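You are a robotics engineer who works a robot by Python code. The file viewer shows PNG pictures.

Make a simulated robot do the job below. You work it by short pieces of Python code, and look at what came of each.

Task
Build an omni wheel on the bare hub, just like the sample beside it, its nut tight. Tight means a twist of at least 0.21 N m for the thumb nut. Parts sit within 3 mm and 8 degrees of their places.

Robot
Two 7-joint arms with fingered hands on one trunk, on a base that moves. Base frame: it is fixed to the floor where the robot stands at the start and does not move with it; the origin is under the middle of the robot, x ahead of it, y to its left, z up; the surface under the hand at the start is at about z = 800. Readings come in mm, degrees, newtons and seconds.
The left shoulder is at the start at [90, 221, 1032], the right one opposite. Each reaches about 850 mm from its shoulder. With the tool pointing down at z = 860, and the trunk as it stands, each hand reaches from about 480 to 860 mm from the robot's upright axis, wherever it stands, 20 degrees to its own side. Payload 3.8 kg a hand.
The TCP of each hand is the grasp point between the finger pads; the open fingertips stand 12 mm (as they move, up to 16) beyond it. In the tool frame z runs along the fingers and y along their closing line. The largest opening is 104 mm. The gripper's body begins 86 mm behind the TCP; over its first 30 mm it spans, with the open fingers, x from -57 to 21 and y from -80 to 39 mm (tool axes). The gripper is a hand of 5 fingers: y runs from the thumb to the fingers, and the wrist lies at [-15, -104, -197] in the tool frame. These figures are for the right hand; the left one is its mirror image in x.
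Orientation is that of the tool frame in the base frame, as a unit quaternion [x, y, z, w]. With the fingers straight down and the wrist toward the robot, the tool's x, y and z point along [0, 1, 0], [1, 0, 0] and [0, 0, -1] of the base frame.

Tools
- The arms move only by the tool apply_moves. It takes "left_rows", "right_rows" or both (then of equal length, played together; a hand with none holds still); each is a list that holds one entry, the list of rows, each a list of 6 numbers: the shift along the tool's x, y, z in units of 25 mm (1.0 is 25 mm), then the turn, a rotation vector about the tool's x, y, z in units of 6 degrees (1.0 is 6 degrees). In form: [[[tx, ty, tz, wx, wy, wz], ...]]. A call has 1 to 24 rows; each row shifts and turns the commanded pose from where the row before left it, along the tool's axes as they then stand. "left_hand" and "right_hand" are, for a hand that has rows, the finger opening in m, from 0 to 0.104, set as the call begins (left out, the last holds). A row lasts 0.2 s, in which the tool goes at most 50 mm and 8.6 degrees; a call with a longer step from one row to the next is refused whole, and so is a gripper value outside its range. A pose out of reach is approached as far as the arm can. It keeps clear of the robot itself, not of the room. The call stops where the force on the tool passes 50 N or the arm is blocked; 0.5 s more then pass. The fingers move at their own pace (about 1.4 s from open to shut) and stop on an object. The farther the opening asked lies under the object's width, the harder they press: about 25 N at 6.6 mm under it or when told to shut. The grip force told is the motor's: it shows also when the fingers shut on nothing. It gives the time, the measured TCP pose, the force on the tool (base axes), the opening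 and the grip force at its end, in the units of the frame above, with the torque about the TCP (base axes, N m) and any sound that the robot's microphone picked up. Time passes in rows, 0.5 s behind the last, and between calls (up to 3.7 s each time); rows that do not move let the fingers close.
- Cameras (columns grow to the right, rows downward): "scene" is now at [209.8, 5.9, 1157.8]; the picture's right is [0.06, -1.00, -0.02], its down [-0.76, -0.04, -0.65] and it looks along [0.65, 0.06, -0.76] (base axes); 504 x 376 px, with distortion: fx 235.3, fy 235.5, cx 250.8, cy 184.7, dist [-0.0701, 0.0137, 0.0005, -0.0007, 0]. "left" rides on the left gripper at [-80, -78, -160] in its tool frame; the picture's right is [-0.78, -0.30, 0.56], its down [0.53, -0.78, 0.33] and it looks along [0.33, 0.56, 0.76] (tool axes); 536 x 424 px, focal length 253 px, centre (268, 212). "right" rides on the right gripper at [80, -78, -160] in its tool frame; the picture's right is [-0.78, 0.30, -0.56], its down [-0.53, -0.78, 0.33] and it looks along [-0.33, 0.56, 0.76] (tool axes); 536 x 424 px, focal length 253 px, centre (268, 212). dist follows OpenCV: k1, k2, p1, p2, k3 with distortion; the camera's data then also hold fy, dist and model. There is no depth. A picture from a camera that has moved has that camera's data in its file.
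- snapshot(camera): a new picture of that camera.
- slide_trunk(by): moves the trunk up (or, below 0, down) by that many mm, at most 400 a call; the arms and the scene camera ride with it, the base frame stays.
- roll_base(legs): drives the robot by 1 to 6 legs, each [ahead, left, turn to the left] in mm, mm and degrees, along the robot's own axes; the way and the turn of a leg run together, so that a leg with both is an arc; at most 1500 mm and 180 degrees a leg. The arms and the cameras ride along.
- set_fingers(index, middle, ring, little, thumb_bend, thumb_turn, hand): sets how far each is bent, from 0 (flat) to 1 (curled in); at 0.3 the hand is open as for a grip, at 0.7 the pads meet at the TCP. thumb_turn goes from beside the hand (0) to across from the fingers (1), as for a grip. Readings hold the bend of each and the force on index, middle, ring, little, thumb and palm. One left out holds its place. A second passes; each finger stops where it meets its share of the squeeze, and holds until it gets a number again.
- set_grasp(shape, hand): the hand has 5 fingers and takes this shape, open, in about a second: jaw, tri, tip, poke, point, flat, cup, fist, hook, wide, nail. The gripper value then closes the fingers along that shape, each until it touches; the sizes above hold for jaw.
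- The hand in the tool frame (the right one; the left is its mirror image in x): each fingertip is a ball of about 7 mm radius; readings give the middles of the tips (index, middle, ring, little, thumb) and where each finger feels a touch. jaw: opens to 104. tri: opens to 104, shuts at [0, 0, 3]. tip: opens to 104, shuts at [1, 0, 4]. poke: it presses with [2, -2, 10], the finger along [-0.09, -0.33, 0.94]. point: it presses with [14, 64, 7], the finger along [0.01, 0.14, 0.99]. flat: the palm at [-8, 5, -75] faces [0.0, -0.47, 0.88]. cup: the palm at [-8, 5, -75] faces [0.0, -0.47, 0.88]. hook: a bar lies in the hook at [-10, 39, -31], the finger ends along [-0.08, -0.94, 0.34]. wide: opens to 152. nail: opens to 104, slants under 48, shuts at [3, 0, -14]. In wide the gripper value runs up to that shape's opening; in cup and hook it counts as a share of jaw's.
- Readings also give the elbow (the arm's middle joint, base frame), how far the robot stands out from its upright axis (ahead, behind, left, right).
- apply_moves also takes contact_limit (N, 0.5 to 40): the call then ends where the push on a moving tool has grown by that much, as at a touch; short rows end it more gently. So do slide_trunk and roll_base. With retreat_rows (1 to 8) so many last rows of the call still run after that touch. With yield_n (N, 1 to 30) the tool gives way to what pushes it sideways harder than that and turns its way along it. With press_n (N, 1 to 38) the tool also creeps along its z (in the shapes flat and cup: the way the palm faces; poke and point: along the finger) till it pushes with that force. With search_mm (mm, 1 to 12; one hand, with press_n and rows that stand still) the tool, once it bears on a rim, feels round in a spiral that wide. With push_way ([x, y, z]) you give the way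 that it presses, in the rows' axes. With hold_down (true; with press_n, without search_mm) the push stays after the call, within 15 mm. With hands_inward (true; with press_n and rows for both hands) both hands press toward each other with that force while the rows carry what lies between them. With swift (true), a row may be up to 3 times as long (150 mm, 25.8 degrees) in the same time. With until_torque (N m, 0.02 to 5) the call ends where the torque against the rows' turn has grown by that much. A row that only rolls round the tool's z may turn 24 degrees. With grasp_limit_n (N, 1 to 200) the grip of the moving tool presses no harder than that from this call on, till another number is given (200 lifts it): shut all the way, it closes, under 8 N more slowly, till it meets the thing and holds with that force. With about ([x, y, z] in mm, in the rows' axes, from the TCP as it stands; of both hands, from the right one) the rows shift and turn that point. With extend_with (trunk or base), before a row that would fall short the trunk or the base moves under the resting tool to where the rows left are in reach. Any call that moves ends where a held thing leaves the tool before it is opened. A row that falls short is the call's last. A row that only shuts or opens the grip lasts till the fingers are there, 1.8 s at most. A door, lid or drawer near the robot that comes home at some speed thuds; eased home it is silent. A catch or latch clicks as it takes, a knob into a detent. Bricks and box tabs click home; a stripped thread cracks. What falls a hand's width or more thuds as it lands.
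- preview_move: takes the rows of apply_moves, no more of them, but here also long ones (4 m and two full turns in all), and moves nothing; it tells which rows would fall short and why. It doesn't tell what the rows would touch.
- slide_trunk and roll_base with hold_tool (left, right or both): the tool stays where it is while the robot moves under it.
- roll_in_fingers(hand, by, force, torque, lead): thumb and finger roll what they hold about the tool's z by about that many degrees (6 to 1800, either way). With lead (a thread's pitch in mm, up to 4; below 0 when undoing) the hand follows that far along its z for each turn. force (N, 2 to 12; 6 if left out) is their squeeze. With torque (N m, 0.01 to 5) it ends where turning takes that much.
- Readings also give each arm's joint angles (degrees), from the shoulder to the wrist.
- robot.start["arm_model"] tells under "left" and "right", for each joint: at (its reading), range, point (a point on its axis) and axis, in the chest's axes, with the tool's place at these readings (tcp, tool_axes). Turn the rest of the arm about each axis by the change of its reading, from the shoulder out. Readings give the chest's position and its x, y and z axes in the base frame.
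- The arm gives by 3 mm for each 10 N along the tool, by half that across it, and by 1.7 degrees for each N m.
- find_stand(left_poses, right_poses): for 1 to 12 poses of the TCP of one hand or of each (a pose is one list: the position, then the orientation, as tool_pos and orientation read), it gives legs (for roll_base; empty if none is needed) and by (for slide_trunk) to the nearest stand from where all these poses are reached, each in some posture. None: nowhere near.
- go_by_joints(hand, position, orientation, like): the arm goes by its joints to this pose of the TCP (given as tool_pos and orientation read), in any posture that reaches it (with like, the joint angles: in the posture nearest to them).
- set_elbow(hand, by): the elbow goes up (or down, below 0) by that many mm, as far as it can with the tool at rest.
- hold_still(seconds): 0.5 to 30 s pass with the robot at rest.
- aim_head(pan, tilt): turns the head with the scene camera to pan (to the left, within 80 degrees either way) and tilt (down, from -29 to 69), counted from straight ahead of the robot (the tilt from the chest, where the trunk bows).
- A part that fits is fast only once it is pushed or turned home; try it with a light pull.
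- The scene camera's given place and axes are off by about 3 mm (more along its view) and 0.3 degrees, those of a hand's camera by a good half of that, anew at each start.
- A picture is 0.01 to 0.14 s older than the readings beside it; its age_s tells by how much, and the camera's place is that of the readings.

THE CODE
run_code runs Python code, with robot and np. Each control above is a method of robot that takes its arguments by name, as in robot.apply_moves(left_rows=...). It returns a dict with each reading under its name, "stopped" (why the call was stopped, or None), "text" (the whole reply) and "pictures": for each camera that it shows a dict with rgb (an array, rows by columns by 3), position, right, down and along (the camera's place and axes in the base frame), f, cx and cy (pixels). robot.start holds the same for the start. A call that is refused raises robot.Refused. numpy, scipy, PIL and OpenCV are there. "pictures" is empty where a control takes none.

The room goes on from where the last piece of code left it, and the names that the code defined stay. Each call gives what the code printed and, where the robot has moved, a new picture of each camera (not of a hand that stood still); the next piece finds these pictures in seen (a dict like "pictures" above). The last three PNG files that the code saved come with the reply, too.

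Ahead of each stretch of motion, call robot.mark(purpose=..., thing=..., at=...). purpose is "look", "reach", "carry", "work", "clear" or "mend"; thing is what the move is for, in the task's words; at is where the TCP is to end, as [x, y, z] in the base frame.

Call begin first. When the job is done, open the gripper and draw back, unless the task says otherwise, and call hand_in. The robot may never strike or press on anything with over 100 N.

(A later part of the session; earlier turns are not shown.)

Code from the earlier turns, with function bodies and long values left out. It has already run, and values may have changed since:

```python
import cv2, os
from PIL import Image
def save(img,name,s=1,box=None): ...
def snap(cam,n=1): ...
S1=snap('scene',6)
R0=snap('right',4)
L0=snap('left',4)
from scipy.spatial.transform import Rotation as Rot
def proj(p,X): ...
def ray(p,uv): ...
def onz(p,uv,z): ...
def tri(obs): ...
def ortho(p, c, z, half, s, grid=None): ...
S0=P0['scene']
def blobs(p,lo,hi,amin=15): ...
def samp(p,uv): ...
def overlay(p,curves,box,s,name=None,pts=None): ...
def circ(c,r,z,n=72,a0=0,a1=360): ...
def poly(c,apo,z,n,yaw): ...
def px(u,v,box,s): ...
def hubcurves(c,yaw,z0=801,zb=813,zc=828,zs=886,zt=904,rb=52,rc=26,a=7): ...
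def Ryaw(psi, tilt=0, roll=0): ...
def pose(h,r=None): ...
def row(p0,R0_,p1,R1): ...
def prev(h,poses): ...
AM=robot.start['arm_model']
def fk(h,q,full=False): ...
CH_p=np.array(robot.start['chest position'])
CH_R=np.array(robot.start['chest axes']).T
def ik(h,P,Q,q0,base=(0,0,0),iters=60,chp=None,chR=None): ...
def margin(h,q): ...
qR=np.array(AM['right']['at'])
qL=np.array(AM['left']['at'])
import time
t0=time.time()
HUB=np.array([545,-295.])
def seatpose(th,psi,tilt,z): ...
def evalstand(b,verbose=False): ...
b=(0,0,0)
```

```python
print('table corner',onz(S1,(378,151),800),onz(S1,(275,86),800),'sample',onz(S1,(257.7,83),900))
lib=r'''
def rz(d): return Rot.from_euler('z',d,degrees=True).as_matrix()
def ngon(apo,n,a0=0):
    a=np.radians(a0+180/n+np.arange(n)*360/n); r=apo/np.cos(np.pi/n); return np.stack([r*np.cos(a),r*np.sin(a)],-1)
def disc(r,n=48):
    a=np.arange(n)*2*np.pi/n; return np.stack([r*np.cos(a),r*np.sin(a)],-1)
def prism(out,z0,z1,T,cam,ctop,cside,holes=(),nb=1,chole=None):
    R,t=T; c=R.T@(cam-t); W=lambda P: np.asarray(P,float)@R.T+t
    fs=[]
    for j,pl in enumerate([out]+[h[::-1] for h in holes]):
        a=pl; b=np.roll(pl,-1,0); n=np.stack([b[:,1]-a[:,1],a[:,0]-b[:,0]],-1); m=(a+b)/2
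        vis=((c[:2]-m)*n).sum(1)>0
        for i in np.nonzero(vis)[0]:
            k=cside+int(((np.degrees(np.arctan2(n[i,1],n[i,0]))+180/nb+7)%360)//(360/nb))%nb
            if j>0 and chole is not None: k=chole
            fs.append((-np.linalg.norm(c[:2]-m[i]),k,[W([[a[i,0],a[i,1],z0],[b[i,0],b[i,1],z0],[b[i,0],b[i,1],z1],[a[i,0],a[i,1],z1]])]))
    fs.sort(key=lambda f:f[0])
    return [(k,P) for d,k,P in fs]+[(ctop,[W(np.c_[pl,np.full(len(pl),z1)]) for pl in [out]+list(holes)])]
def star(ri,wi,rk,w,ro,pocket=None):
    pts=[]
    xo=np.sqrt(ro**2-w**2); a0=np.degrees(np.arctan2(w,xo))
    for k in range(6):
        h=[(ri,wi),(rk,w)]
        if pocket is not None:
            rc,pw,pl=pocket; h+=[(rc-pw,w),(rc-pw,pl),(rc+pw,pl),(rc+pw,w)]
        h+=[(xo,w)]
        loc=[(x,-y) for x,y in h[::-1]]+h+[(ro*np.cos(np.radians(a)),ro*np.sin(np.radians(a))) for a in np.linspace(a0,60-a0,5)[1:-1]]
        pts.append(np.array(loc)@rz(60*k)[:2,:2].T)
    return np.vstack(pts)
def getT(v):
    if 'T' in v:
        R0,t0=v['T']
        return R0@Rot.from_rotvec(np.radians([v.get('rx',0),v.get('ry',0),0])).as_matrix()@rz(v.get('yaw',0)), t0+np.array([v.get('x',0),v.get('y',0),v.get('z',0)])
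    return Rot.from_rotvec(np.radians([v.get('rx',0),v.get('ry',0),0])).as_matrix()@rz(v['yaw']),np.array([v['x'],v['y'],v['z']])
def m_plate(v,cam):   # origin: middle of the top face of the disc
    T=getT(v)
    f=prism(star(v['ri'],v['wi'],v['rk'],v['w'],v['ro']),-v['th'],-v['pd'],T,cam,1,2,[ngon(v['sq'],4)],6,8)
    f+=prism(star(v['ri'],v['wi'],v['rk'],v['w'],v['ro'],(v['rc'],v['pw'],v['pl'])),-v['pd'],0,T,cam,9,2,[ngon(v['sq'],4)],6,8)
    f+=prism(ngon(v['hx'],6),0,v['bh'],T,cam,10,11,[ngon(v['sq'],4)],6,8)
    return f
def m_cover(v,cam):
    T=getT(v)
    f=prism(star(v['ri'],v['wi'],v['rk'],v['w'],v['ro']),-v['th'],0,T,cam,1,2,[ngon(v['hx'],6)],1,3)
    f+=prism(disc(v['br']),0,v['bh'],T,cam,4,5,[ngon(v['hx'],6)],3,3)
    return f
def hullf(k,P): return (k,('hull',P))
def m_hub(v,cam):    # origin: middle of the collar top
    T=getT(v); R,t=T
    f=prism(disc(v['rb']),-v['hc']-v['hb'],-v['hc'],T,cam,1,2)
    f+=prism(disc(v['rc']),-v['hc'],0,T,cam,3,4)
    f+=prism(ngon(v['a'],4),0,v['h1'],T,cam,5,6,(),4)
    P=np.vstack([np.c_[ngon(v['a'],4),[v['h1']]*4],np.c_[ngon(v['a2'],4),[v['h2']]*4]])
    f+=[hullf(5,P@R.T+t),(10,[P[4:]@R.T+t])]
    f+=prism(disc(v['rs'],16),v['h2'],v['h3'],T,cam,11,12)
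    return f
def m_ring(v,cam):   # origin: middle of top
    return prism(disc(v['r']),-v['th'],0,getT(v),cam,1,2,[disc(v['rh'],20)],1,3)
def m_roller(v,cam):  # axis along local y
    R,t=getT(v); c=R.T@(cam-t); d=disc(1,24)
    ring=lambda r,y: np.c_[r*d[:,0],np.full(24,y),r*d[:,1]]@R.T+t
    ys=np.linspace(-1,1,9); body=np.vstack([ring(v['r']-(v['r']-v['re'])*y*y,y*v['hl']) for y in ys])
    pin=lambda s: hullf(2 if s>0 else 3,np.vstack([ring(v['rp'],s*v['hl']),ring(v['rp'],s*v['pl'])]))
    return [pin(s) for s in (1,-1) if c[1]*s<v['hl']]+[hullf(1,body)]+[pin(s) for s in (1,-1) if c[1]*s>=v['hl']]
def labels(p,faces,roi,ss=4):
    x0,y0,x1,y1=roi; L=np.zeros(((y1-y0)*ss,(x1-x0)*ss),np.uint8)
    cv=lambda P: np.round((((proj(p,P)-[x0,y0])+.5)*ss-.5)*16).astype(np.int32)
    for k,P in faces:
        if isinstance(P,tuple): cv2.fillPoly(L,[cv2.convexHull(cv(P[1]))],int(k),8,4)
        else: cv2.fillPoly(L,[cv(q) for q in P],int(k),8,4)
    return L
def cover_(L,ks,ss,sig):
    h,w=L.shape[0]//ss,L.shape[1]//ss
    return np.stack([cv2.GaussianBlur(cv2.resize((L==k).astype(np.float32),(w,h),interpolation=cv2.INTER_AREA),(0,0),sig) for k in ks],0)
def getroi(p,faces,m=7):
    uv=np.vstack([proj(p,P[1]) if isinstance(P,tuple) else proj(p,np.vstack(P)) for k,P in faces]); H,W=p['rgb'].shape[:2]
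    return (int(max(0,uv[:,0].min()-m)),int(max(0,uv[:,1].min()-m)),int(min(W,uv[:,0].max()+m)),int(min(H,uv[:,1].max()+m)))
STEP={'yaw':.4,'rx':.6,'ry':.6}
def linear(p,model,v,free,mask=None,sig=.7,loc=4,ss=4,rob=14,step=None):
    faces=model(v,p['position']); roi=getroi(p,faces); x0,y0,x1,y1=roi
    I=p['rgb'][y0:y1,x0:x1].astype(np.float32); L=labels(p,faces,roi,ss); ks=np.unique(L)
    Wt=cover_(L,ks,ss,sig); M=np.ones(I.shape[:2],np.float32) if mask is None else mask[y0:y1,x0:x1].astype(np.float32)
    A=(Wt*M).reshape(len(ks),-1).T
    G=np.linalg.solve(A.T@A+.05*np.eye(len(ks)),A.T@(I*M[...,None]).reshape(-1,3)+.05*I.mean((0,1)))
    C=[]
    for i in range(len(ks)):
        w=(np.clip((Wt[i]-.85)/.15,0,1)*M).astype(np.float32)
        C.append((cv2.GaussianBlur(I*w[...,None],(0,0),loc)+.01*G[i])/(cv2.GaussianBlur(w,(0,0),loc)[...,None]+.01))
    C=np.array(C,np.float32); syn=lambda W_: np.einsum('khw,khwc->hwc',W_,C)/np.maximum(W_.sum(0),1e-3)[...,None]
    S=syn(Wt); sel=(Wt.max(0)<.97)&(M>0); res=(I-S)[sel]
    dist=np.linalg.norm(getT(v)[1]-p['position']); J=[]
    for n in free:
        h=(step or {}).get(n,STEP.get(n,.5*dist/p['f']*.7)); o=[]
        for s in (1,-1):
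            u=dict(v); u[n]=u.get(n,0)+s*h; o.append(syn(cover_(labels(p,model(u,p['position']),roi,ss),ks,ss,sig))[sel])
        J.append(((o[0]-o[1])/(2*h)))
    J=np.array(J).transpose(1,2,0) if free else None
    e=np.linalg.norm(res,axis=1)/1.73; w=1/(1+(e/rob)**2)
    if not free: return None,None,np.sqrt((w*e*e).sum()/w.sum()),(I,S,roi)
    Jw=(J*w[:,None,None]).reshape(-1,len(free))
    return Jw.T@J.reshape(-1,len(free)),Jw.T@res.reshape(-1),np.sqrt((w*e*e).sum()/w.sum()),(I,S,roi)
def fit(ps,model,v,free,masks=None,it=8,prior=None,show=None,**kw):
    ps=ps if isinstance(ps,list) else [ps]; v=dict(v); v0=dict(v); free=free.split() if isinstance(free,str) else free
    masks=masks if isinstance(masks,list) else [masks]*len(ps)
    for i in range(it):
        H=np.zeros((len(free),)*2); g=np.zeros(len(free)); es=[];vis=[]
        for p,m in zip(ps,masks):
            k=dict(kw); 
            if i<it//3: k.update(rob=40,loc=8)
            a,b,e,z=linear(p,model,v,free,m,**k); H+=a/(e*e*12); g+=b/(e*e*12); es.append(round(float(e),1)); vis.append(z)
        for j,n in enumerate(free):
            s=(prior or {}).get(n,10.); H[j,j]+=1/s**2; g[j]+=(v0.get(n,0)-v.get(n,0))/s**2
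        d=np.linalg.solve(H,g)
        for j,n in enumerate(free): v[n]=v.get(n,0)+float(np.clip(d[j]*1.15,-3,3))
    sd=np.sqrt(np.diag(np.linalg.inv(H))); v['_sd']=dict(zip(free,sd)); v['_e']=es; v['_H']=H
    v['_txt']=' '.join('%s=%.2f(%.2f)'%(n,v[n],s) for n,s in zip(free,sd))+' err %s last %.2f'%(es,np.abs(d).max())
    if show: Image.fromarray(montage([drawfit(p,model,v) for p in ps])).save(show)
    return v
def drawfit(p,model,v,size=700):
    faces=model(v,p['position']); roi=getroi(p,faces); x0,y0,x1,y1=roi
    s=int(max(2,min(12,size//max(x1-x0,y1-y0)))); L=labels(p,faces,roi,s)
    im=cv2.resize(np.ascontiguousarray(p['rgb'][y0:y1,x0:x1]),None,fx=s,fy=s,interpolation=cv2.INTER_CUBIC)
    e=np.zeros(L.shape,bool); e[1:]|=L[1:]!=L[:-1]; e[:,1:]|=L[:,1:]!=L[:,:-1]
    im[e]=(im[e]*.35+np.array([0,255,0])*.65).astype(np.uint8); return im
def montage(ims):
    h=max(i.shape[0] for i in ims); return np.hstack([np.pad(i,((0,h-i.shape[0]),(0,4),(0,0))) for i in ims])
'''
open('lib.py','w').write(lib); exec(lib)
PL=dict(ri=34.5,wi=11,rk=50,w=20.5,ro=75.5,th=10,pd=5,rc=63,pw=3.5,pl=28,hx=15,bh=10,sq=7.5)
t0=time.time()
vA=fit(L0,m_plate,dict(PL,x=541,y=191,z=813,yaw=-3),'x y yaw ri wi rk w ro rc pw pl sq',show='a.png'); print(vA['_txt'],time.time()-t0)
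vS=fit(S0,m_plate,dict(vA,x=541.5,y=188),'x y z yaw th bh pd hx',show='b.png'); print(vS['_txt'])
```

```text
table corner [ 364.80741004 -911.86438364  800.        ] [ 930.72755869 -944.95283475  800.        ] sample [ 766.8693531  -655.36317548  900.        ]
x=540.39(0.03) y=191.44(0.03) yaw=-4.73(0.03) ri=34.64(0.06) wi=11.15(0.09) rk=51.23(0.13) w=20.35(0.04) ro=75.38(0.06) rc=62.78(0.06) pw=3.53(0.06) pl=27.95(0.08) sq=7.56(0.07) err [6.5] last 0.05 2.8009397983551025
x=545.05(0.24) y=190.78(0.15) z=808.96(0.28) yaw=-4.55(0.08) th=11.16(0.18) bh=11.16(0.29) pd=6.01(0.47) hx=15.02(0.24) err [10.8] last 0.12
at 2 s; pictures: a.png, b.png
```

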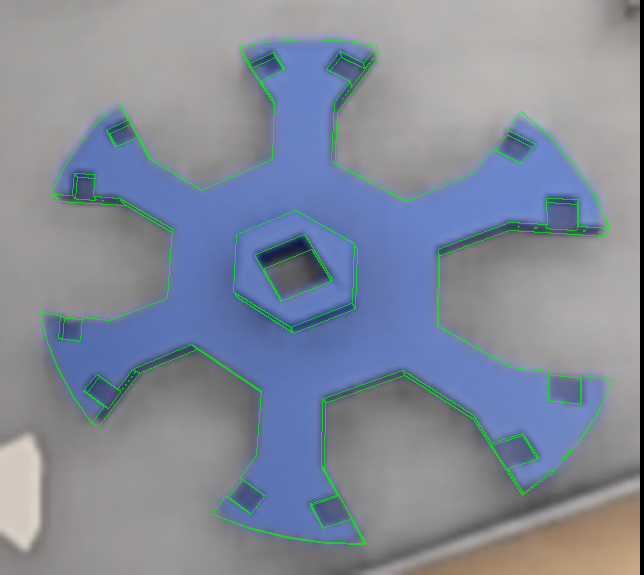

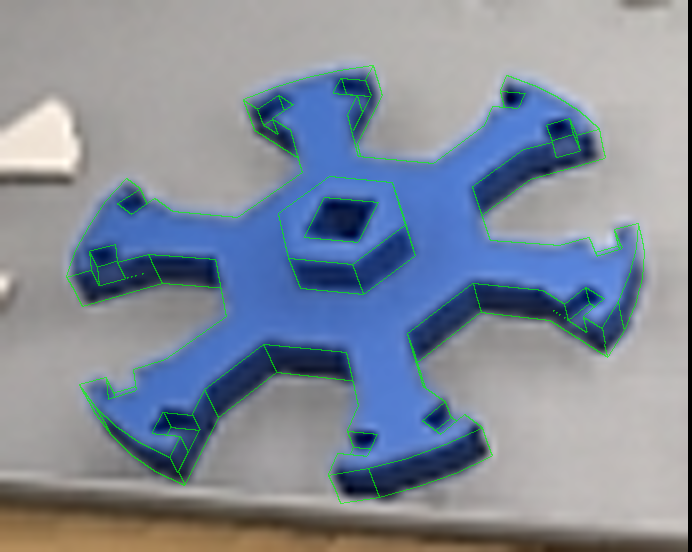

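```python
lib2=r'''
CAL={k:np.zeros(6) for k in ('scene','left','right')}   # dt (mm), dw (deg), camera axes
def cal(p,cam=None,extra=None):
    raw=p.get('raw',p); cam=cam or p['cam']; q=dict(raw); q['raw']=raw; q['cam']=cam
    Rc=np.stack([raw['right'],raw['down'],raw['along']],1); U,_,Vt=np.linalg.svd(Rc); Rc=U@Vt
    d=CAL[cam]+(0 if extra is None else extra)
    q['position']=raw['position']+Rc@d[:3]; R2=Rc@Rot.from_rotvec(np.radians(d[3:])).as_matrix()
    q['right'],q['down'],q['along']=R2.T
    if cam!='scene': q['cx']=raw['cx']-.5; q['cy']=raw['cy']-.5
    return q
POSE=['x','y','z','rx','ry','yaw']
def skew(a): return np.array([[0,-a[2],a[1]],[a[2],0,-a[0]],[-a[1],a[0],0]])
def bundle(pics,objs,dims,obs,it=4,pri=None,pn=(.25,.04),coarse=0,floor=(.08,.03),fixcal=()):
    # objs: name->dict(model,kind,v,free); dims: kind->(dict,free); obs: (picname,objname,mask)
    keys=[]
    for c in CAL: keys+=[('cal',c,i) for i in range(6)]
    for n in pics: keys+=[('pic',n,i) for i in range(6)]
    for n,o in objs.items(): keys+=[('obj',n,k) for k in o['free']]
    for n,(d,f) in dims.items(): keys+=[('dim',n,k) for k in f]
    ix={k:i for i,k in enumerate(keys)}; N=len(keys); ex={n:np.zeros(6) for n in pics}
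    for t in range(it):
        H=np.zeros((N,N)); g=np.zeros(N); es={}
        for pn_,on,mask in obs:
            p=cal(pics[pn_],extra=ex[pn_]); o=objs[on]; d,df=dims[o['kind']]; v=dict(d,**o['v'])
            kw=dict(rob=40,loc=8) if t<coarse else {}
            h,b,e,_=linear(p,o['model'],v,POSE+df,mask,**kw); h=h/(e*e*12); b=b/(e*e*12); es[pn_+':'+on]=round(float(e),1)
            h=h+1e-6*np.eye(len(h)); dl=np.linalg.solve(h,b); C=np.linalg.inv(h)+np.diag([floor[0]**2]*3+[floor[1]**2]*3+[.1**2]*len(df))
            h=np.linalg.inv(C); b=h@dl
            A=np.zeros((6+len(df),N)); Rc=np.stack([p['right'],p['down'],p['along']],1); r=getT(v)[1]-p['position']
            B=np.zeros((6,6)); B[:3,:3]=-Rc; B[:3,3:]=skew(r)@Rc*np.pi/180; B[3:,3:]=-Rc
            i0=ix[('cal',p['cam'],0)]; A[:6,i0:i0+6]=B; i0=ix[('pic',pn_,0)]; A[:6,i0:i0+6]=B
            for j,k in enumerate(POSE):
                if k in o['free']: A[j,ix[('obj',on,k)]]=1
            for j,k in enumerate(df): A[6+j,ix[('dim',o['kind'],k)]]=1
            H+=A.T@h@A; g+=A.T@b
        for k,i in ix.items():
            if k[0]=='cal':
                s=((3,3,5,.3,.3,.3) if k[1]=='scene' else (1.7,1.7,2.5,.2,.2,.2))[k[2]]
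                if k[1] in fixcal: H[i,i]+=1e6
                else: H[i,i]+=1/s**2; g[i]-=CAL[k[1]][k[2]]/s**2
            elif k[0]=='pic': s=pn[k[2]//3]*(2 if pics[k[1]]['cam']=='scene' else 1); H[i,i]+=1/s**2; g[i]-=ex[k[1]][k[2]]/s**2
            else: H[i,i]+=1/8**2
        val=lambda k: objs[k[1]]['v'].get(k[2],0) if k[0]=='obj' else dims[k[1]][0][k[2]]
        for terms,target,s in (pri or []):
            a=np.zeros(N); cur=0
            for k,c in terms: 
                if k in ix: a[ix[k]]+=c
                cur+=c*val(k)
            H+=np.outer(a,a)/s**2; g+=a*(target-cur)/s**2
        d=np.linalg.solve(H,g)
        for k,i in ix.items():
            if k[0]=='cal': CAL[k[1]][k[2]]+=d[i]
            elif k[0]=='pic': ex[k[1]][k[2]]+=d[i]
            elif k[0]=='obj': objs[k[1]]['v'][k[2]]=val(k)+d[i]
            else: dims[k[1]][0][k[2]]+=d[i]
    sd=np.sqrt(np.diag(np.linalg.inv(H)))
    print('last step',np.round(np.abs(d).max(),2),'err',es)
    for c in CAL: print(c,np.round(CAL[c],2),np.round(sd[ix[('cal',c,0)]:][:6],2))
    print({n:np.round(e,2).tolist() for n,e in ex.items()})
    for n,o in objs.items(): print(n,' '.join('%s=%.2f(%.2f)'%(k,o['v'][k],sd[ix[('obj',n,k)]]) for k in o['free']))
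    for n,(dd,f) in dims.items():
        if f: print(n,' '.join('%s=%.2f'%(k,dd[k]) for k in f))
'''
open('lib2.py','w').write(lib2); exec(lib2)
PICS={'S0':cal(S0,'scene'),'S1':cal(S1,'scene'),'L0':cal(L0,'left'),'R0':cal(R0,'right')}
PL.update({k:vA[k] for k in 'ri wi rk w ro rc pw pl sq'.split()}); PL.update(th=11,bh=11,pd=6)
CV=dict(ri=34.6,wi=11.1,rk=51.2,w=20.35,ro=75.4,th=3,br=24.5,bh=13,hx=15.5)
HB=dict(rb=51,hb=10,rc=25.5,hc=12,a=7,a2=5,h1=52,h2=57,h3=76,rs=3.5)
RO=dict(r=14.3,re=10.5,hl=19.5,pl=27,rp=2.3)
def polymask(p,polys):
    m=np.ones(p['rgb'].shape[:2],np.uint8)
    for q in polys: cv2.fillPoly(m,[np.array(q,np.int32)],0)
    return m
mL0=polymask(L0,[[(0,424),(0,230),(170,160),(215,160),(268,190),(268,208),(250,218),(215,232),(262,285),(300,312),(316,345),(314,362),(290,424)]])
mR0=polymask(R0,[[(536,424),(536,160),(340,160),(268,190),(268,210),(300,245),(275,285),(255,312),(235,316),(216,350),(240,424)]])
ims=[]
v=fit(PICS['L0'],m_cover,dict(CV,x=553,y=352,z=805,yaw=28),'x y yaw br bh hx',mL0,it=12); print(v['_txt']); ims.append(drawfit(PICS['L0'],m_cover,v,400)); cA=v
v=fit(PICS['L0'],m_cover,dict(CV,x=732,y=158,z=805,yaw=-3),'x y yaw br bh hx',it=12); print(v['_txt']); ims.append(drawfit(PICS['L0'],m_cover,v,400)); cB=v
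v=fit(PICS['L0'],m_plate,dict(PL,x=746,y=333,z=813,yaw=-3),'x y yaw',mL0,it=12); print(v['_txt']); ims.append(drawfit(PICS['L0'],m_plate,v,400)); vB=v
v=fit(PICS['R0'],m_hub,dict(HB,x=545,y=-295,z=828,yaw=-3),'x y z yaw rb rc hc hb h1 h2 h3 a',mR0,it=12,prior=dict(z=.5)); print(v['_txt']); ims.append(drawfit(PICS['R0'],m_hub,v,400)); vH=v
Image.fromarray(montage(ims)).save('a.png')
```

```text
x=554.42(0.04) y=356.41(0.05) yaw=29.01(0.04) br=24.39(0.10) bh=13.70(0.18) hx=15.54(0.06) err [7.2] last 0.03
x=729.63(0.04) y=157.82(0.04) yaw=-2.58(0.04) br=24.14(0.09) bh=13.71(0.11) hx=15.38(0.06) err [7.3] last 0.02
x=744.76(0.05) y=331.92(0.06) yaw=-2.52(0.05) err [6.0] last 0.01
x=545.68(0.15) y=-296.85(0.18) z=827.94(0.36) yaw=-3.15(0.27) rb=52.11(0.13) rc=25.49(0.13) hc=14.40(0.36) hb=10.60(0.31) h1=55.41(1.63) h2=57.73(0.54) h3=76.69(1.15) a=6.66(0.14) err [12.7] last 0.45
at 2 s; pictures: a.png
```

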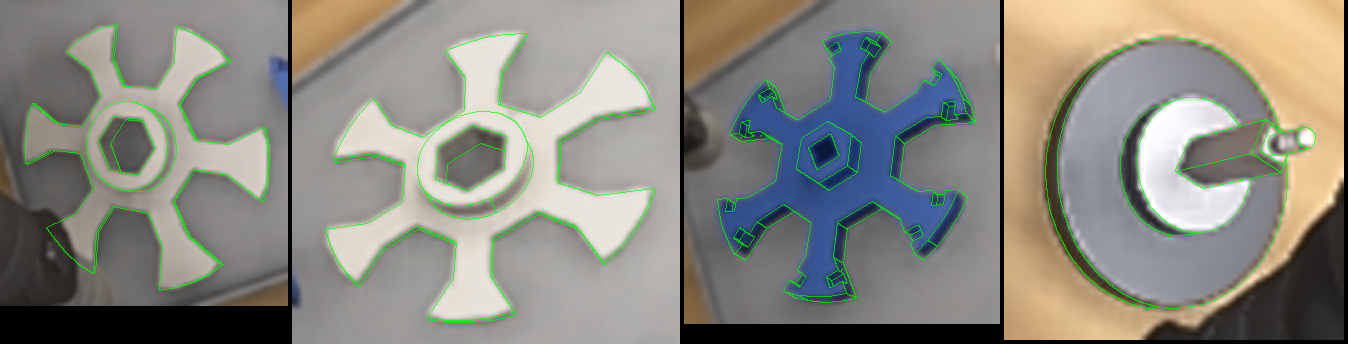

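```python
CV.update(br=24.2,bh=13.7,hx=15.45); HB.update({k:vH[k] for k in 'rb rc hc hb h2 h3'.split()}); HB['h1']=53
WA=dict(r=22.5,th=4,rh=4.3); NU=dict(r=16,th=11,rh=3.5)
pk=lambda v:{k:v[k] for k in ('x','y','z','yaw')}
F4=['x','y','z','yaw']
OBJ={'pA':dict(model=m_plate,kind='PL',v=pk(vA),free=F4),'pB':dict(model=m_plate,kind='PL',v=pk(vB),free=F4),
     'cA':dict(model=m_cover,kind='CV',v=pk(cA),free=F4),'cB':dict(model=m_cover,kind='CV',v=pk(cB),free=F4),
     'hub':dict(model=m_hub,kind='HB',v=pk(vH),free=F4),
     'wa':dict(model=m_ring,kind='WA',v=dict(x=764,y=-87,z=806,yaw=0),free=F4[:3]),'nut':dict(model=m_ring,kind='NU',v=dict(x=794,y=53,z=814,yaw=0),free=F4[:3])}
r0=[[(503,57),(500,-10),(497,-77)],[(567,54),(564,-13),(561,-80)],[(630,52),(627,-15),(624,-82)],[(693,49),(690,-18),(688,-85)]]
for i in range(4):
    for j in range(3):
        v=fit(PICS['R0'],m_roller,dict(RO,x=r0[i][j][0]-2,y=r0[i][j][1],z=816,yaw=-2.5),'x y yaw',it=6)
        OBJ['r%d%d'%(i,j)]=dict(model=m_roller,kind='RO',v=pk(v),free=F4)
DIM={'PL':(PL,'th bh pd ro w hx sq rc'.split()),'CV':(CV,'th br bh ro w hx'.split()),'HB':(HB,'rb rc hb hc a h2 h3 rs'.split()),'WA':(WA,['r','th']),'NU':(NU,['r','th']),'RO':(RO,'r re hl pl rp'.split())}
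OBS=[('L0',o,mL0) for o in 'pA pB cA cB wa nut r30 r20 r31'.split()]+[('S0',o,None) for o in 'pA pB cA cB hub wa nut r00 r02 r30 r32 r11'.split()]
OBS+=[('R0',o,mR0) for o in ['cB','hub','wa','nut']+['r%d%d'%(i,j) for i in range(4) for j in range(3)]]+[('S1',o,None) for o in 'hub wa r02 r01 r12 r22 r32 r21 r31 r11'.split()]
def bottom(n):
    k=OBJ[n]['kind']
    return [(('obj',n,'z'),1)]+[(('dim',k,d),-1) for d in {'PL':['th'],'CV':['th'],'WA':['th'],'NU':['th'],'RO':['r'],'HB':['hb','hc']}[k]]
neg=lambda t:[(k,-c) for k,c in t]
PRI=[(bottom(n)+neg(bottom('pA')),0,.25) for n in OBJ if n not in('pA','hub')]+[(bottom('pA')+neg(bottom('hub')),2.5,1.)]
t0=time.time()
bundle(PICS,OBJ,DIM,OBS,it=7,pri=PRI,coarse=3); print(time.time()-t0)
```

```text
last step 0.33 err {'L0:pA': 6.6, 'L0:pB': 5.8, 'L0:cA': 6.9, 'L0:cB': 7.0, 'L0:wa': 7.5, 'L0:nut': 11.4, 'L0:r30': 12.9, 'L0:r20': 10.7, 'L0:r31': 14.0, 'S0:pA': 10.8, 'S0:pB': 9.6, 'S0:cA': 11.0, 'S0:cB': 12.3, 'S0:hub': 12.7, 'S0:wa': 15.6, 'S0:nut': 12.7, 'S0:r00': 17.7, 'S0:r02': 20.0, 'S0:r30': 19.0, 'S0:r32': 21.3, 'S0:r11': 20.3, 'R0:cB': 12.2, 'R0:hub': 12.6, 'R0:wa': 11.5, 'R0:nut': 12.8, 'R0:r00': 15.9, 'R0:r01': 16.6, 'R0:r02': 15.9, 'R0:r10': 16.5, 'R0:r11': 15.5, 'R0:r12': 15.8, 'R0:r20': 18.2, 'R0:r21': 16.0, 'R0:r22': 15.9, 'R0:r30': 17.6, 'R0:r31': 17.2, 'R0:r32': 15.7, 'S1:hub': 12.1, 'S1:wa': 15.4, 'S1:r02': 16.8, 'S1:r01': 18.3, 'S1:r12': 17.8, 'S1:r22': 21.7, 'S1:r32': 20.1, 'S1:r21': 23.8, 'S1:r31': 20.1, 'S1:r11': 20.9}
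scene [-0.33  1.39 -6.68 -0.05  0.11 -0.02] [0.81 1.04 1.04 0.07 0.09 0.09]
left [-0.94 -1.64  0.65 -0.31  0.28 -0.13] [0.93 0.94 1.03 0.07 0.06 0.08]
right [-1.92 -0.26  1.73 -0.15  0.12 -0.08] [0.93 0.94 1.05 0.08 0.08 0.08]
{'S0': [-0.06, 0.33, -0.09, 0.02, -0.04, -0.07], 'S1': [0.05, -0.29, 0.03, -0.02, 0.05, 0.07], 'L0': [-0.02, -0.04, 0.01, -0.01, 0.01, -0.01], 'R0': [-0.04, -0.01, 0.02, -0.01, 0.0, -0.0]}
pA x=538.83(0.90) y=190.03(0.85) z=812.45(1.08) yaw=-4.48(0.10)
pB x=742.59(1.01) y=331.06(1.04) z=812.26(1.10) yaw=-2.29(0.11)
cA x=552.85(1.02) y=354.75(0.87) z=805.31(1.09) yaw=29.11(0.11)
cB x=728.36(0.89) y=157.40(1.02) z=805.20(1.08) yaw=-2.45(0.10)
hub x=544.65(1.01) y=-296.26(0.85) z=828.62(1.14) yaw=-2.88(0.22)
wa x=762.49(0.89) y=-88.00(1.07) z=807.66(1.10)
nut x=792.38(0.92) y=50.67(1.10) z=813.29(1.14)
r00 x=501.07(0.87) y=53.11(0.85) z=816.10(1.10) yaw=-2.71(0.73)
r01 x=498.01(0.86) y=-13.15(0.82) z=816.09(1.10) yaw=-2.74(0.53)
r02 x=494.85(0.87) y=-79.39(0.82) z=816.06(1.10) yaw=-2.42(0.55)
r10 x=563.30(0.88) y=50.33(0.91) z=816.14(1.10) yaw=-1.92(0.79)
r11 x=560.46(0.88) y=-15.74(0.89) z=816.15(1.10) yaw=-1.97(0.88)
r12 x=557.21(0.89) y=-82.14(0.87) z=816.13(1.10) yaw=-3.22(0.77)
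r20 x=625.63(0.87) y=48.48(0.92) z=816.02(1.10) yaw=-0.59(0.26)
r21 x=622.79(0.92) y=-18.53(0.96) z=816.18(1.10) yaw=-1.62(0.93)
r22 x=619.60(0.96) y=-84.67(0.97) z=816.15(1.10) yaw=-1.56(1.40)
r30 x=687.71(0.88) y=45.89(0.99) z=815.95(1.10) yaw=-0.68(0.47)
r31 x=685.01(0.87) y=-20.50(0.99) z=815.92(1.10) yaw=-2.22(0.45)
r32 x=681.29(1.00) y=-87.31(1.02) z=816.12(1.10) yaw=-0.43(0.79)
PL th=10.85 bh=11.27 pd=5.53 ro=75.06 w=20.62 hx=14.99 sq=7.36 rc=62.71
CV th=3.53 br=24.17 bh=13.57 ro=75.46 w=20.08 hx=15.44
HB rb=51.50 rc=25.49 hb=14.23 hc=14.03 a=6.83 h2=57.08 h3=75.81 rs=3.45
WA r=22.83 th=5.79
NU r=15.50 th=11.39
RO r=14.56 re=10.60 hl=18.99 pl=26.18 rp=1.05
29.38771629333496
at 2 s; pictures: none, as the robot has not moved
```

```python
robot.mark(purpose="reach", thing="first blue plate", at=[538.8,190,828])
r=robot.set_grasp(shape='tip',hand='left')
r=robot.set_grasp(shape='tip',hand='right'); 
r=robot.aim_head(pan=-12,tilt=30); last=r
for h in ('left','right'): print(r[h+'_fingertips'],r[h+'_bend'],r[h+'_finger_gap'],r[h+'_tool_pos'])
L1=snap('left',2);R1=snap('right',2);S2=snap('scene',3)
print(L1['position'],R1['position'])
save(L1['rgb'],'a.png',2,(0,100,400,424)); save(S2['rgb'],'b.png',2)
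```

```text
[[-0.6, 57.9, 1.9], [9.2, -3.2, -47.0], [24.7, -6.9, -55.1], [35.5, -7.3, -61.6], [-0.2, -60.4, 2.2]] [0.31, 0.93, 0.95, 0.96, 0.3, 0.97] 97.6 [521.8, 281.9, 1087.8]
[[0.3, 58.1, 1.6], [-9.3, -3.9, -46.7], [-25.0, -7.0, -55.5], [-36.9, -9.0, -62.1], [-0.2, -59.5, 2.4]] [0.3, 0.93, 0.95, 0.96, 0.3, 0.97] 104.0 [468.8, -167.2, 1112.2]
[ 444.8  203.3 1248.2] [ 390.7  -86.  1273.1]
at 9 s; pictures: scene, left, a.png, b.png
```

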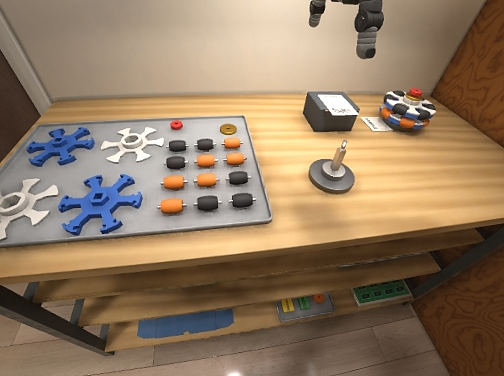

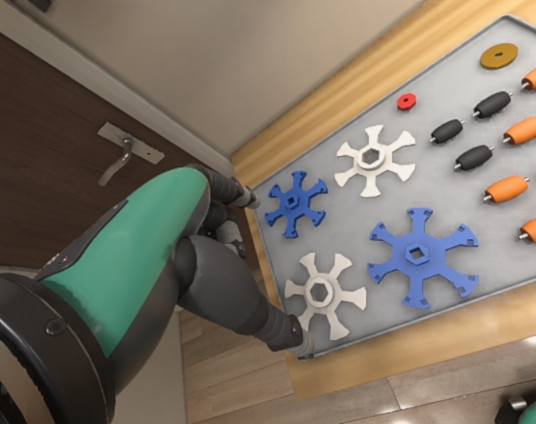

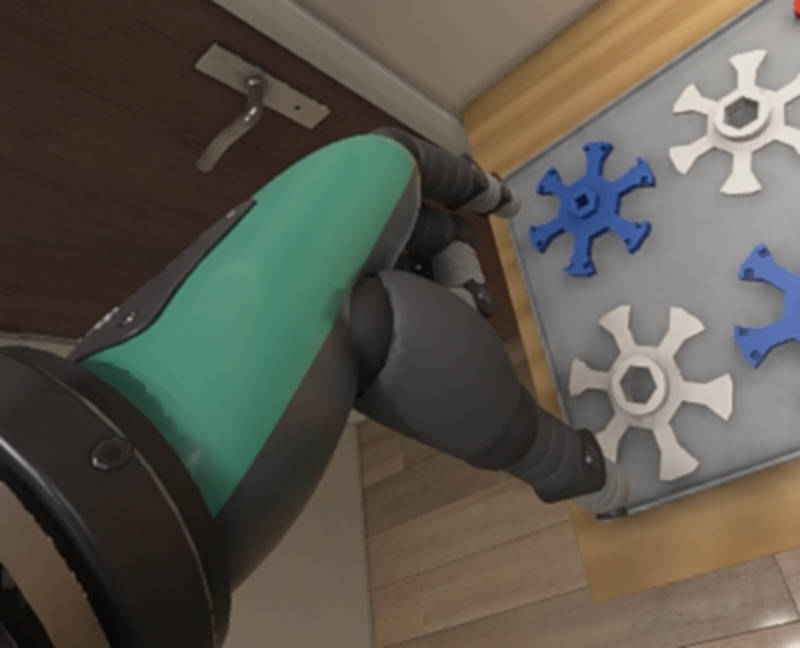

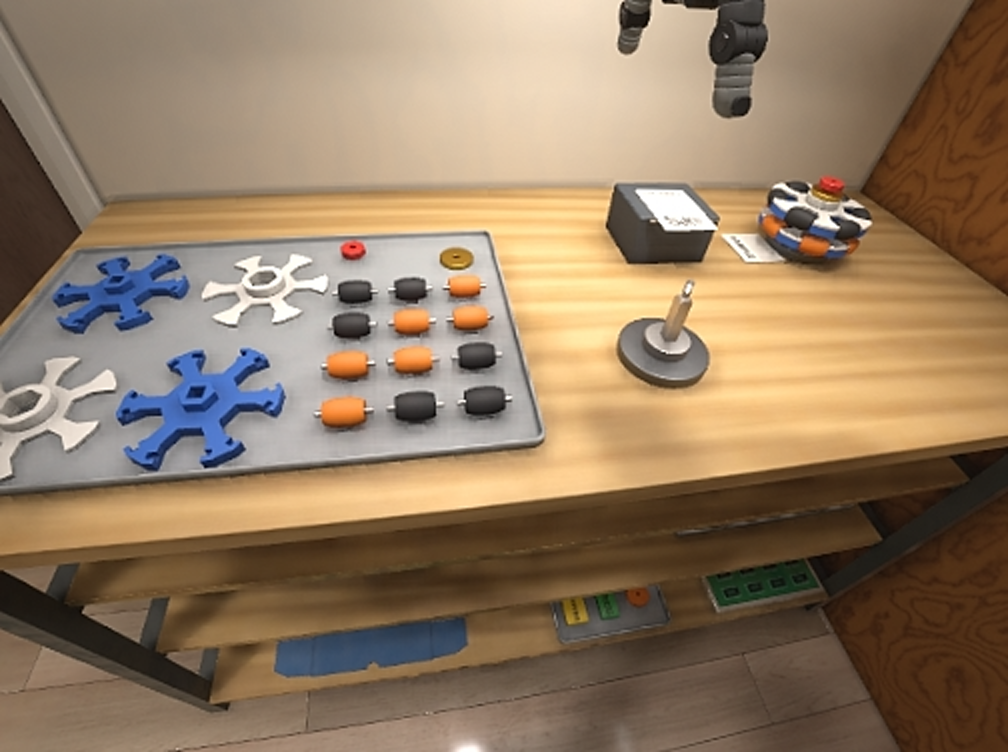

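```python
S2=cal(S2,'scene')
def posesL():
    return [('A',(539,190,828),Ryaw(-64.5)),('Ahub',(545,-296,940),Ryaw(-63)),('Ahubl',(545,-296,854),Ryaw(-63)),('B',(743,331,828),Ryaw(57.7)),('Bup',(743,331,900),Ryaw(57.7)),('Bhub',(545,-296,940),Ryaw(-33)),('Bhubl',(545,-296,882),Ryaw(-33)),
   ('cA',(553,355,820),Ryaw(-20)),('cB',(728,157,820),Ryaw(-20)),('chub',(545,-296,935),Ryaw(-48)),('nut',(792,51,815),Ryaw(-10))]
def posesR(tilt=22):
    o=[('r00',(501,53,824),Ryaw(-2.5)),('r02',(495,-79,824),Ryaw(-2.5)),('r30',(688,46,824),Ryaw(-2.5)),('r30u',(688,46,880),Ryaw(-2.5)),('wa',(762,-88,815),Ryaw(10))]
    for th,psi in [(-3,-3),(27,27),(57,-123),(87,-93),(117,-63),(147,-33),(177,-3),(207,27),(207,-153),(237,-123),(267,-93),(297,-63),(327,-33)]:
        P,Q=seatpose(th,psi,tilt,844 if (th+3)%60==0 else 872); o.append(('s%d/%d'%(th,psi),P,Q))
    return o
for b in [(0,0,0),(0,-50,0),(0,-90,0),(-15,-90,0),(0,-60,-4),(-10,-90,4)]:
    s=[]
    for h,ps,q0 in (('left',posesL(),qL),('right',posesR(),[90,65,-70,100,-110,80,-100])):
        for n,P,Q in ps:
            q,e,a=ik(h,P,Q,q0,b,iters=40); rg=np.array(AM[h]['range']); mm=np.minimum(q-rg[:,0],rg[:,1]-q); mm[3]=min(144-q[3],q[3]-22)
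            if mm.min()<5 or e>1: s.append('%s j%d m%.0f e%.0f'%(n,mm.argmin()+1,mm.min(),e))
    print(b,s)
save(S2['rgb'],'a.png',14,(370,78,446,140))
```

```text
(0, 0, 0) ['Ahub j2 m0 e0', 'Ahubl j2 m2 e0', 'Bhub j2 m0 e9', 'Bhubl j2 m0 e1', 'chub j2 m1 e0', 'nut j4 m5 e0', 's27/27 j7 m0 e3', 's57/-123 j3 m0 e6', 's87/-93 j6 m3 e0', 's147/-33 j4 m1 e0', 's177/-3 j4 m0 e20', 's207/27 j7 m0 e88']
(0, -50, 0) ['s27/27 j7 m2 e0', 's57/-123 j3 m0 e13', 's87/-93 j6 m2 e0', 's147/-33 j4 m3 e0', 's177/-3 j4 m0 e36']
(0, -90, 0) ['s57/-123 j3 m0 e18', 's87/-93 j6 m1 e0', 's177/-3 j4 m0 e36', 's207/27 j4 m5 e0']
(-15, -90, 0) ['nut j4 m3 e0', 'r30 j2 m4 e0', 'r30u j2 m4 e0', 's27/27 j7 m5 e0', 's57/-123 j3 m0 e20', 's87/-93 j6 m0 e0', 's177/-3 j4 m0 e15']
(0, -60, -4) ['s27/27 j7 m2 e0', 's57/-123 j3 m0 e17', 's87/-93 j6 m2 e0', 's177/-3 j4 m0 e14']
(-10, -90, 4) ['B j4 m-0 e0', 'Bup j4 m-11 e0', 'nut j4 m-13 e7', 's57/-123 j3 m0 e17', 's87/-93 j6 m1 e0', 's177/-3 j4 m0 e44', 's207/27 j4 m4 e0']
at 9 s; pictures: a.png
```

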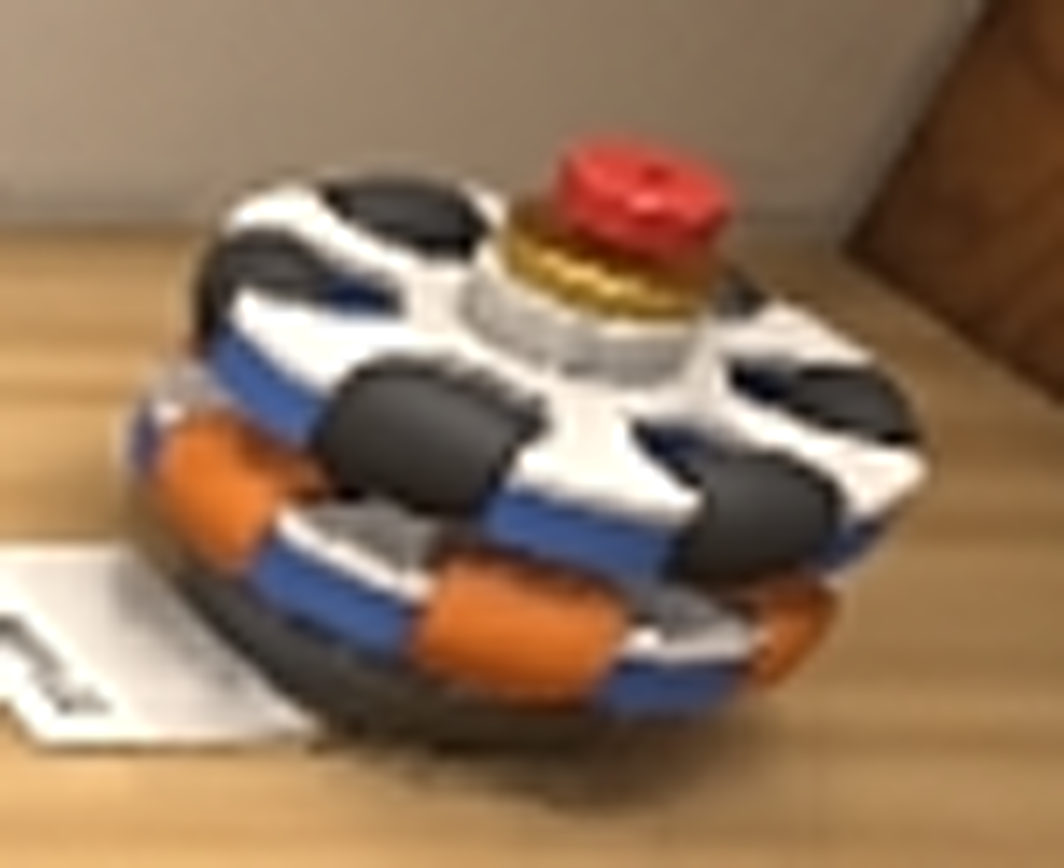

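```python
for b in [(-5,-55,-4),(-10,-60,-6)]:
    print(b); s=[]
    for n,P,Q in posesL():
        q,e,a=ik('left',P,Q,qL,b,iters=40); s.append('%s %s e%.0f'%(n,np.round(q[[1,3,5]]).astype(int),e))
    print(s); s=[]
    for n,P,Q in posesR()[:5]:
        q,e,a=ik('right',P,Q,[90,65,-70,100,-110,80,-100],b,iters=40); s.append('%s %s e%.0f'%(n,np.round(q[[1,3,5]]).astype(int),e))
    print(s)
    for th,psi,tilt,z in [(27,27,20,844),(27,27,20,890),(87,-93,20,844),(147,-33,20,844),(207,27,15,844),(207,-153,20,844),(207,-153,20,890),(267,-93,20,890),(57,-123,12,872),(57,-123,12,910),(117,-63,15,872),(177,-3,12,872),(177,-3,15,872),(177,-183,15,872),(237,-123,15,910)]:
        P,Q=seatpose(th,psi,tilt,z); q,e,a=ik('right',P,Q,[110,55,-100,100,-100,100,-60 if psi<-60 else -120],b,iters=50)
        print(th,psi,tilt,z,np.round(q).astype(int),round(e,1),round(a,1))
```

```text
(-5, -55, -4)
['A [ 57 105 -85] e0', 'Ahub [ -4  66 -73] e0', 'Ahubl [ -3  70 -69] e0', 'B [ 32  53 -90] e0', 'Bup [ 33  51 -95] e0', 'Bhub [ -6  70 -79] e0', 'Bhubl [ -5  73 -77] e0', 'cA [ 58 103 -80] e0', 'cB [ 26  72 -80] e0', 'chub [ -4  70 -75] e0', 'nut [ 10  45 -69] e0']
['r00 [ 1 96 82] e0', 'r02 [ 28 118  82] e0', 'r30 [-15  40  66] e0', 'r30u [-15  39  70] e0', 'wa [-3 31 54] e0']
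27 27 20 844 [ 110   40  -89   81  -91   76 -170] 0.0 0.0
27 27 20 890 [ 113   39  -87   79  -89   81 -171] 0.0 0.0
87 -93 20 844 [ 130    3 -129   78  -85  112  -31] 0.0 0.0
147 -33 20 844 [ 127   46 -117  135 -139   99  -61] 0.0 0.0
207 27 15 844 [  94   90  -82  130 -105   35 -164] 0.0 0.0
207 -153 20 844 [ 123   51 -105  101  -75  102   18] 0.0 0.0
207 -153 20 890 [ 129   50 -106   99  -71  106   17] 0.0 0.0
267 -93 20 890 [ 127   51 -104   94  -90  102  -51] 0.0 0.0
57 -123 12 872 [ 128   -9 -147   43  -54  115  -33] 0.7 0.3
57 -123 12 910 [ 133   -8 -147   45  -53  115  -35] 6.6 2.9
117 -63 15 872 [ 138   22 -122  111 -102  103  -42] 0.0 0.0
177 -3 12 872 [ 104   77  -86  140 -133   71 -111] 0.0 0.0
177 -3 15 872 [ 103   78  -86  142 -138   70 -109] 0.0 0.0
177 -183 15 872 [ 123   45 -103   94  -62  104   48] 0.0 0.0
237 -123 15 910 [ 135   46 -112   94  -78  109  -18] 0.0 0.0
(-10, -60, -6)
['A [ 59 104 -84] e0', 'Ahub [ -1  69 -75] e0', 'Ahubl [  0  72 -70] e0', 'B [ 35  54 -90] e0', 'Bup [ 36  52 -95] e0', 'Bhub [ -2  73 -80] e0', 'Bhubl [ -1  76 -78] e0', 'cA [ 58 102 -80] e0', 'cB [ 28  73 -80] e0', 'chub [ -1  73 -76] e0', 'nut [ 13  47 -70] e0']
['r00 [-2 92 81] e0', 'r02 [ 24 114  81] e0', 'r30 [-23  27  65] e3', 'r30u [-23  27  68] e5', 'wa [-18   7  52] e7']
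27 27 20 844 [ 110   35  -89   76  -91   76 -172] 0.0 0.0
27 27 20 890 [ 112   34  -85   75  -90   82 -172] 0.1 0.1
87 -93 20 844 [ 128   -1 -128   73  -86  112  -34] 0.0 0.0
147 -33 20 844 [ 128   41 -118  132 -137   97  -60] 0.0 0.0
207 27 15 844 [  97   85  -85  128 -107   36 -162] 0.0 0.0
207 -153 20 844 [ 123   46 -106   98  -74  101   17] 0.0 0.0
207 -153 20 890 [ 129   45 -106   96  -70  105   16] 0.0 0.0
267 -93 20 890 [ 127   46 -105   90  -89  101  -52] 0.0 0.0
57 -123 12 872 [ 125  -13 -147   36  -55  115  -36] 5.0 2.5
57 -123 12 910 [ 130  -13 -147   38  -53  115  -38] 10.0 4.9
117 -63 15 872 [ 137   18 -121  107 -102  102  -43] 0.0 0.0
177 -3 12 872 [ 106   72  -88  138 -134   71 -110] 0.0 0.0
177 -3 15 872 [ 105   73  -88  139 -138   70 -108] 0.0 0.0
177 -183 15 872 [ 124   40 -104   91  -61  103   47] 0.0 0.0
237 -123 15 910 [ 134   41 -112   91  -76  108  -19] 0.0 0.0
at 9 s; pictures: none, as the robot has not moved
```

```python
qB=[80,60,-60,105,70,-80,30]
for b in [(-5,-55,-4),(0,-50,-2)]:
    print(b); s=[]
    for n,P,Q in posesL():
        q,e,a=ik('left',P,Q,qL,b,iters=40); s.append('%s %s e%.0f'%(n,np.round(q[[1,3,5]]).astype(int),e))
    print(s); s=[]
    for n,P,Q in posesR()[:5]:
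        q,e,a=ik('right',P,Q,qB,b,iters=40); s.append('%s %s e%.0f'%(n,np.round(q[[1,3,5]]).astype(int),e))
    print(s)
    for th,psi,tilt,z in [(27,27,20,844),(87,87,20,844),(87,-93,20,844),(147,-33,20,844),(207,27,20,844),(267,87,20,844),(267,-93,20,844),(327,-33,20,844),(-3,-3,20,872),(57,57,20,872),(117,-63,20,872),(177,-3,15,872),(237,57,20,872),(297,-63,20,872)]:
        P,Q=seatpose(th,psi,tilt,z); q,e,a=ik('right',P,Q,qB,b,iters=50)
        print(th,psi,tilt,z,np.round(q).astype(int),round(e,1),round(a,1))
CAMT={'right':(np.array([80,-78,-160.]),np.array([[-.78,.30,-.56],[-.53,-.78,.33],[-.33,.56,.76]]).T),'left':(np.array([-80,-78,-160.]),np.array([[-.78,-.30,.56],[.53,-.78,.33],[.33,.56,.76]]).T)}
def virt(h,P,Q):
    c,Rc=CAMT[h]; M=Q@Rc
    return dict(position=np.array(P)+Q@c,right=M[:,0],down=M[:,1],along=M[:,2],f=252.9,cx=268,cy=212)
for P,psi in [((540,-500,930),0),((540,-500,930),30),((560,-490,930),50),((520,-480,950),30)]:
    v=virt('right',P,Ryaw(psi)); print(P,psi,np.round(v['position']),np.round(proj(v,[[545,-296,828],[545,-296,905],[545,-220,840]])).tolist(),np.round(ik('right',P,Ryaw(psi),qB,(0,-50,-2))[0]))
```

```text
(-5, -55, -4)
['A [ 57 105 -85] e0', 'Ahub [ -4  66 -73] e0', 'Ahubl [ -3  70 -69] e0', 'B [ 32  53 -90] e0', 'Bup [ 33  51 -95] e0', 'Bhub [ -6  70 -79] e0', 'Bhubl [ -5  73 -77] e0', 'cA [ 58 103 -80] e0', 'cB [ 26  72 -80] e0', 'chub [ -4  70 -75] e0', 'nut [ 10  45 -69] e0']
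['r00 [  2  96 -93] e0', 'r02 [ 28 118 -92] e0', 'r30 [-15  40 -72] e0', 'r30u [-16  39 -75] e0', 'wa [ -4  31 -59] e0']
27 27 20 844 [ 99  39 -74  81  80 -84   9] 0.0 0.0
87 87 20 844 [100  39 -76  86  96 -88 -44] 0.0 0.0
87 -93 20 844 [ 129    4 -127   78   94 -113  149] 0.0 0.0
147 -33 20 844 [  83   49  -75  135   19 -113   95] 0.0 0.0
207 27 20 844 [ 62  94 -54 132  71 -26  18] 0.0 0.0
267 87 20 844 [ 71  53 -41  72 121 -91 -77] 0.0 0.0
267 -93 20 844 [ 113   53  -93   95   81 -103  130] 0.0 0.0
327 -33 20 844 [103  46 -79  85  71 -91  67] 0.0 0.0
-3 -3 20 872 [104  42 -76  81  76 -88  37] 0.0 0.0
57 57 20 872 [103  38 -74  82  90 -86 -18] 0.0 0.0
117 -63 20 872 [ 135   21 -120  111   74 -108  140] 0.0 0.0
177 -3 15 872 [ 76  76 -58 142  41 -73  67] 0.0 0.0
237 57 20 872 [ 57  80 -38 106 125 -53 -51] 0.0 0.0
297 -63 20 872 [112  50 -87  89  76 -99  97] 0.0 0.0
(0, -50, -2)
['A [ 55 105 -85] e0', 'Ahub [ -8  63 -72] e0', 'Ahubl [ -7  67 -67] e0', 'B [ 29  53 -90] e0', 'Bup [ 30  51 -95] e0', 'Bhub [-10  67 -78] e0', 'Bhubl [ -9  70 -76] e0', 'cA [ 57 103 -80] e0', 'cB [ 25  72 -79] e0', 'chub [ -8  67 -73] e0', 'nut [  8  42 -67] e0']
['r00 [  6 100 -94] e0', 'r02 [ 32 121 -93] e0', 'r30 [ -8  49 -75] e0', 'r30u [ -9  49 -78] e0', 'wa [  4  43 -62] e0']
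27 27 20 844 [ 98  44 -73  85  80 -84  10] 0.0 0.0
87 87 20 844 [ 99  44 -75  90  97 -88 -43] 0.0 0.0
87 -93 20 844 [ 131    8 -129   83   95 -112  151] 0.0 0.0
147 -33 20 844 [  82   54  -75  138   20 -113   96] 0.0 0.0
207 27 20 844 [ 61 100 -55 133  73 -22  18] 0.0 0.0
267 87 20 844 [ 68  58 -38  75 123 -91 -77] 0.0 0.0
267 -93 20 844 [ 112   58  -92   99   80 -104  130] 0.0 0.0
327 -33 20 844 [102  51 -79  89  71 -91  67] 0.0 0.0
-3 -3 20 872 [103  47 -76  85  76 -88  38] 0.0 0.0
57 57 20 872 [102  43 -74  86  91 -87 -17] 0.0 0.0
117 -63 20 872 [ 136   25 -121  114   73 -109  141] 0.0 0.0
177 -3 15 872 [ 74  83 -56 144  42 -71  68] 2.9 0.4
237 57 20 872 [ 61  87 -45 108 132 -50 -56] 0.0 0.0
297 -63 20 872 [ 111   55  -86   93   76 -100   97] 0.0 0.0
(540, -500, 930) 0 [ 462. -420. 1090.] [[-2.0, 158.0], [-36.0, 92.0], [-134.0, 81.0]] [ 83.  85. -49. 102.  82. -71.  15.]
(540, -500, 930) 30 [ 432. -470. 1090.] [[114.0, 112.0], [123.0, 54.0], [77.0, 42.0]] [ 82.  80. -47.  89. 101. -75. -25.]
(560, -490, 930) 50 [ 449. -498. 1090.] [[163.0, 118.0], [183.0, 69.0], [154.0, 58.0]] [ 90.  70. -51.  75. 106. -86. -47.]
(520, -480, 950) 30 [ 412. -450. 1110.] [[139.0, 134.0], [153.0, 89.0], [106.0, 72.0]] [ 83.  84. -46.  96. 102. -76. -20.]
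at 9 s; pictures: none, as the robot has not moved
```

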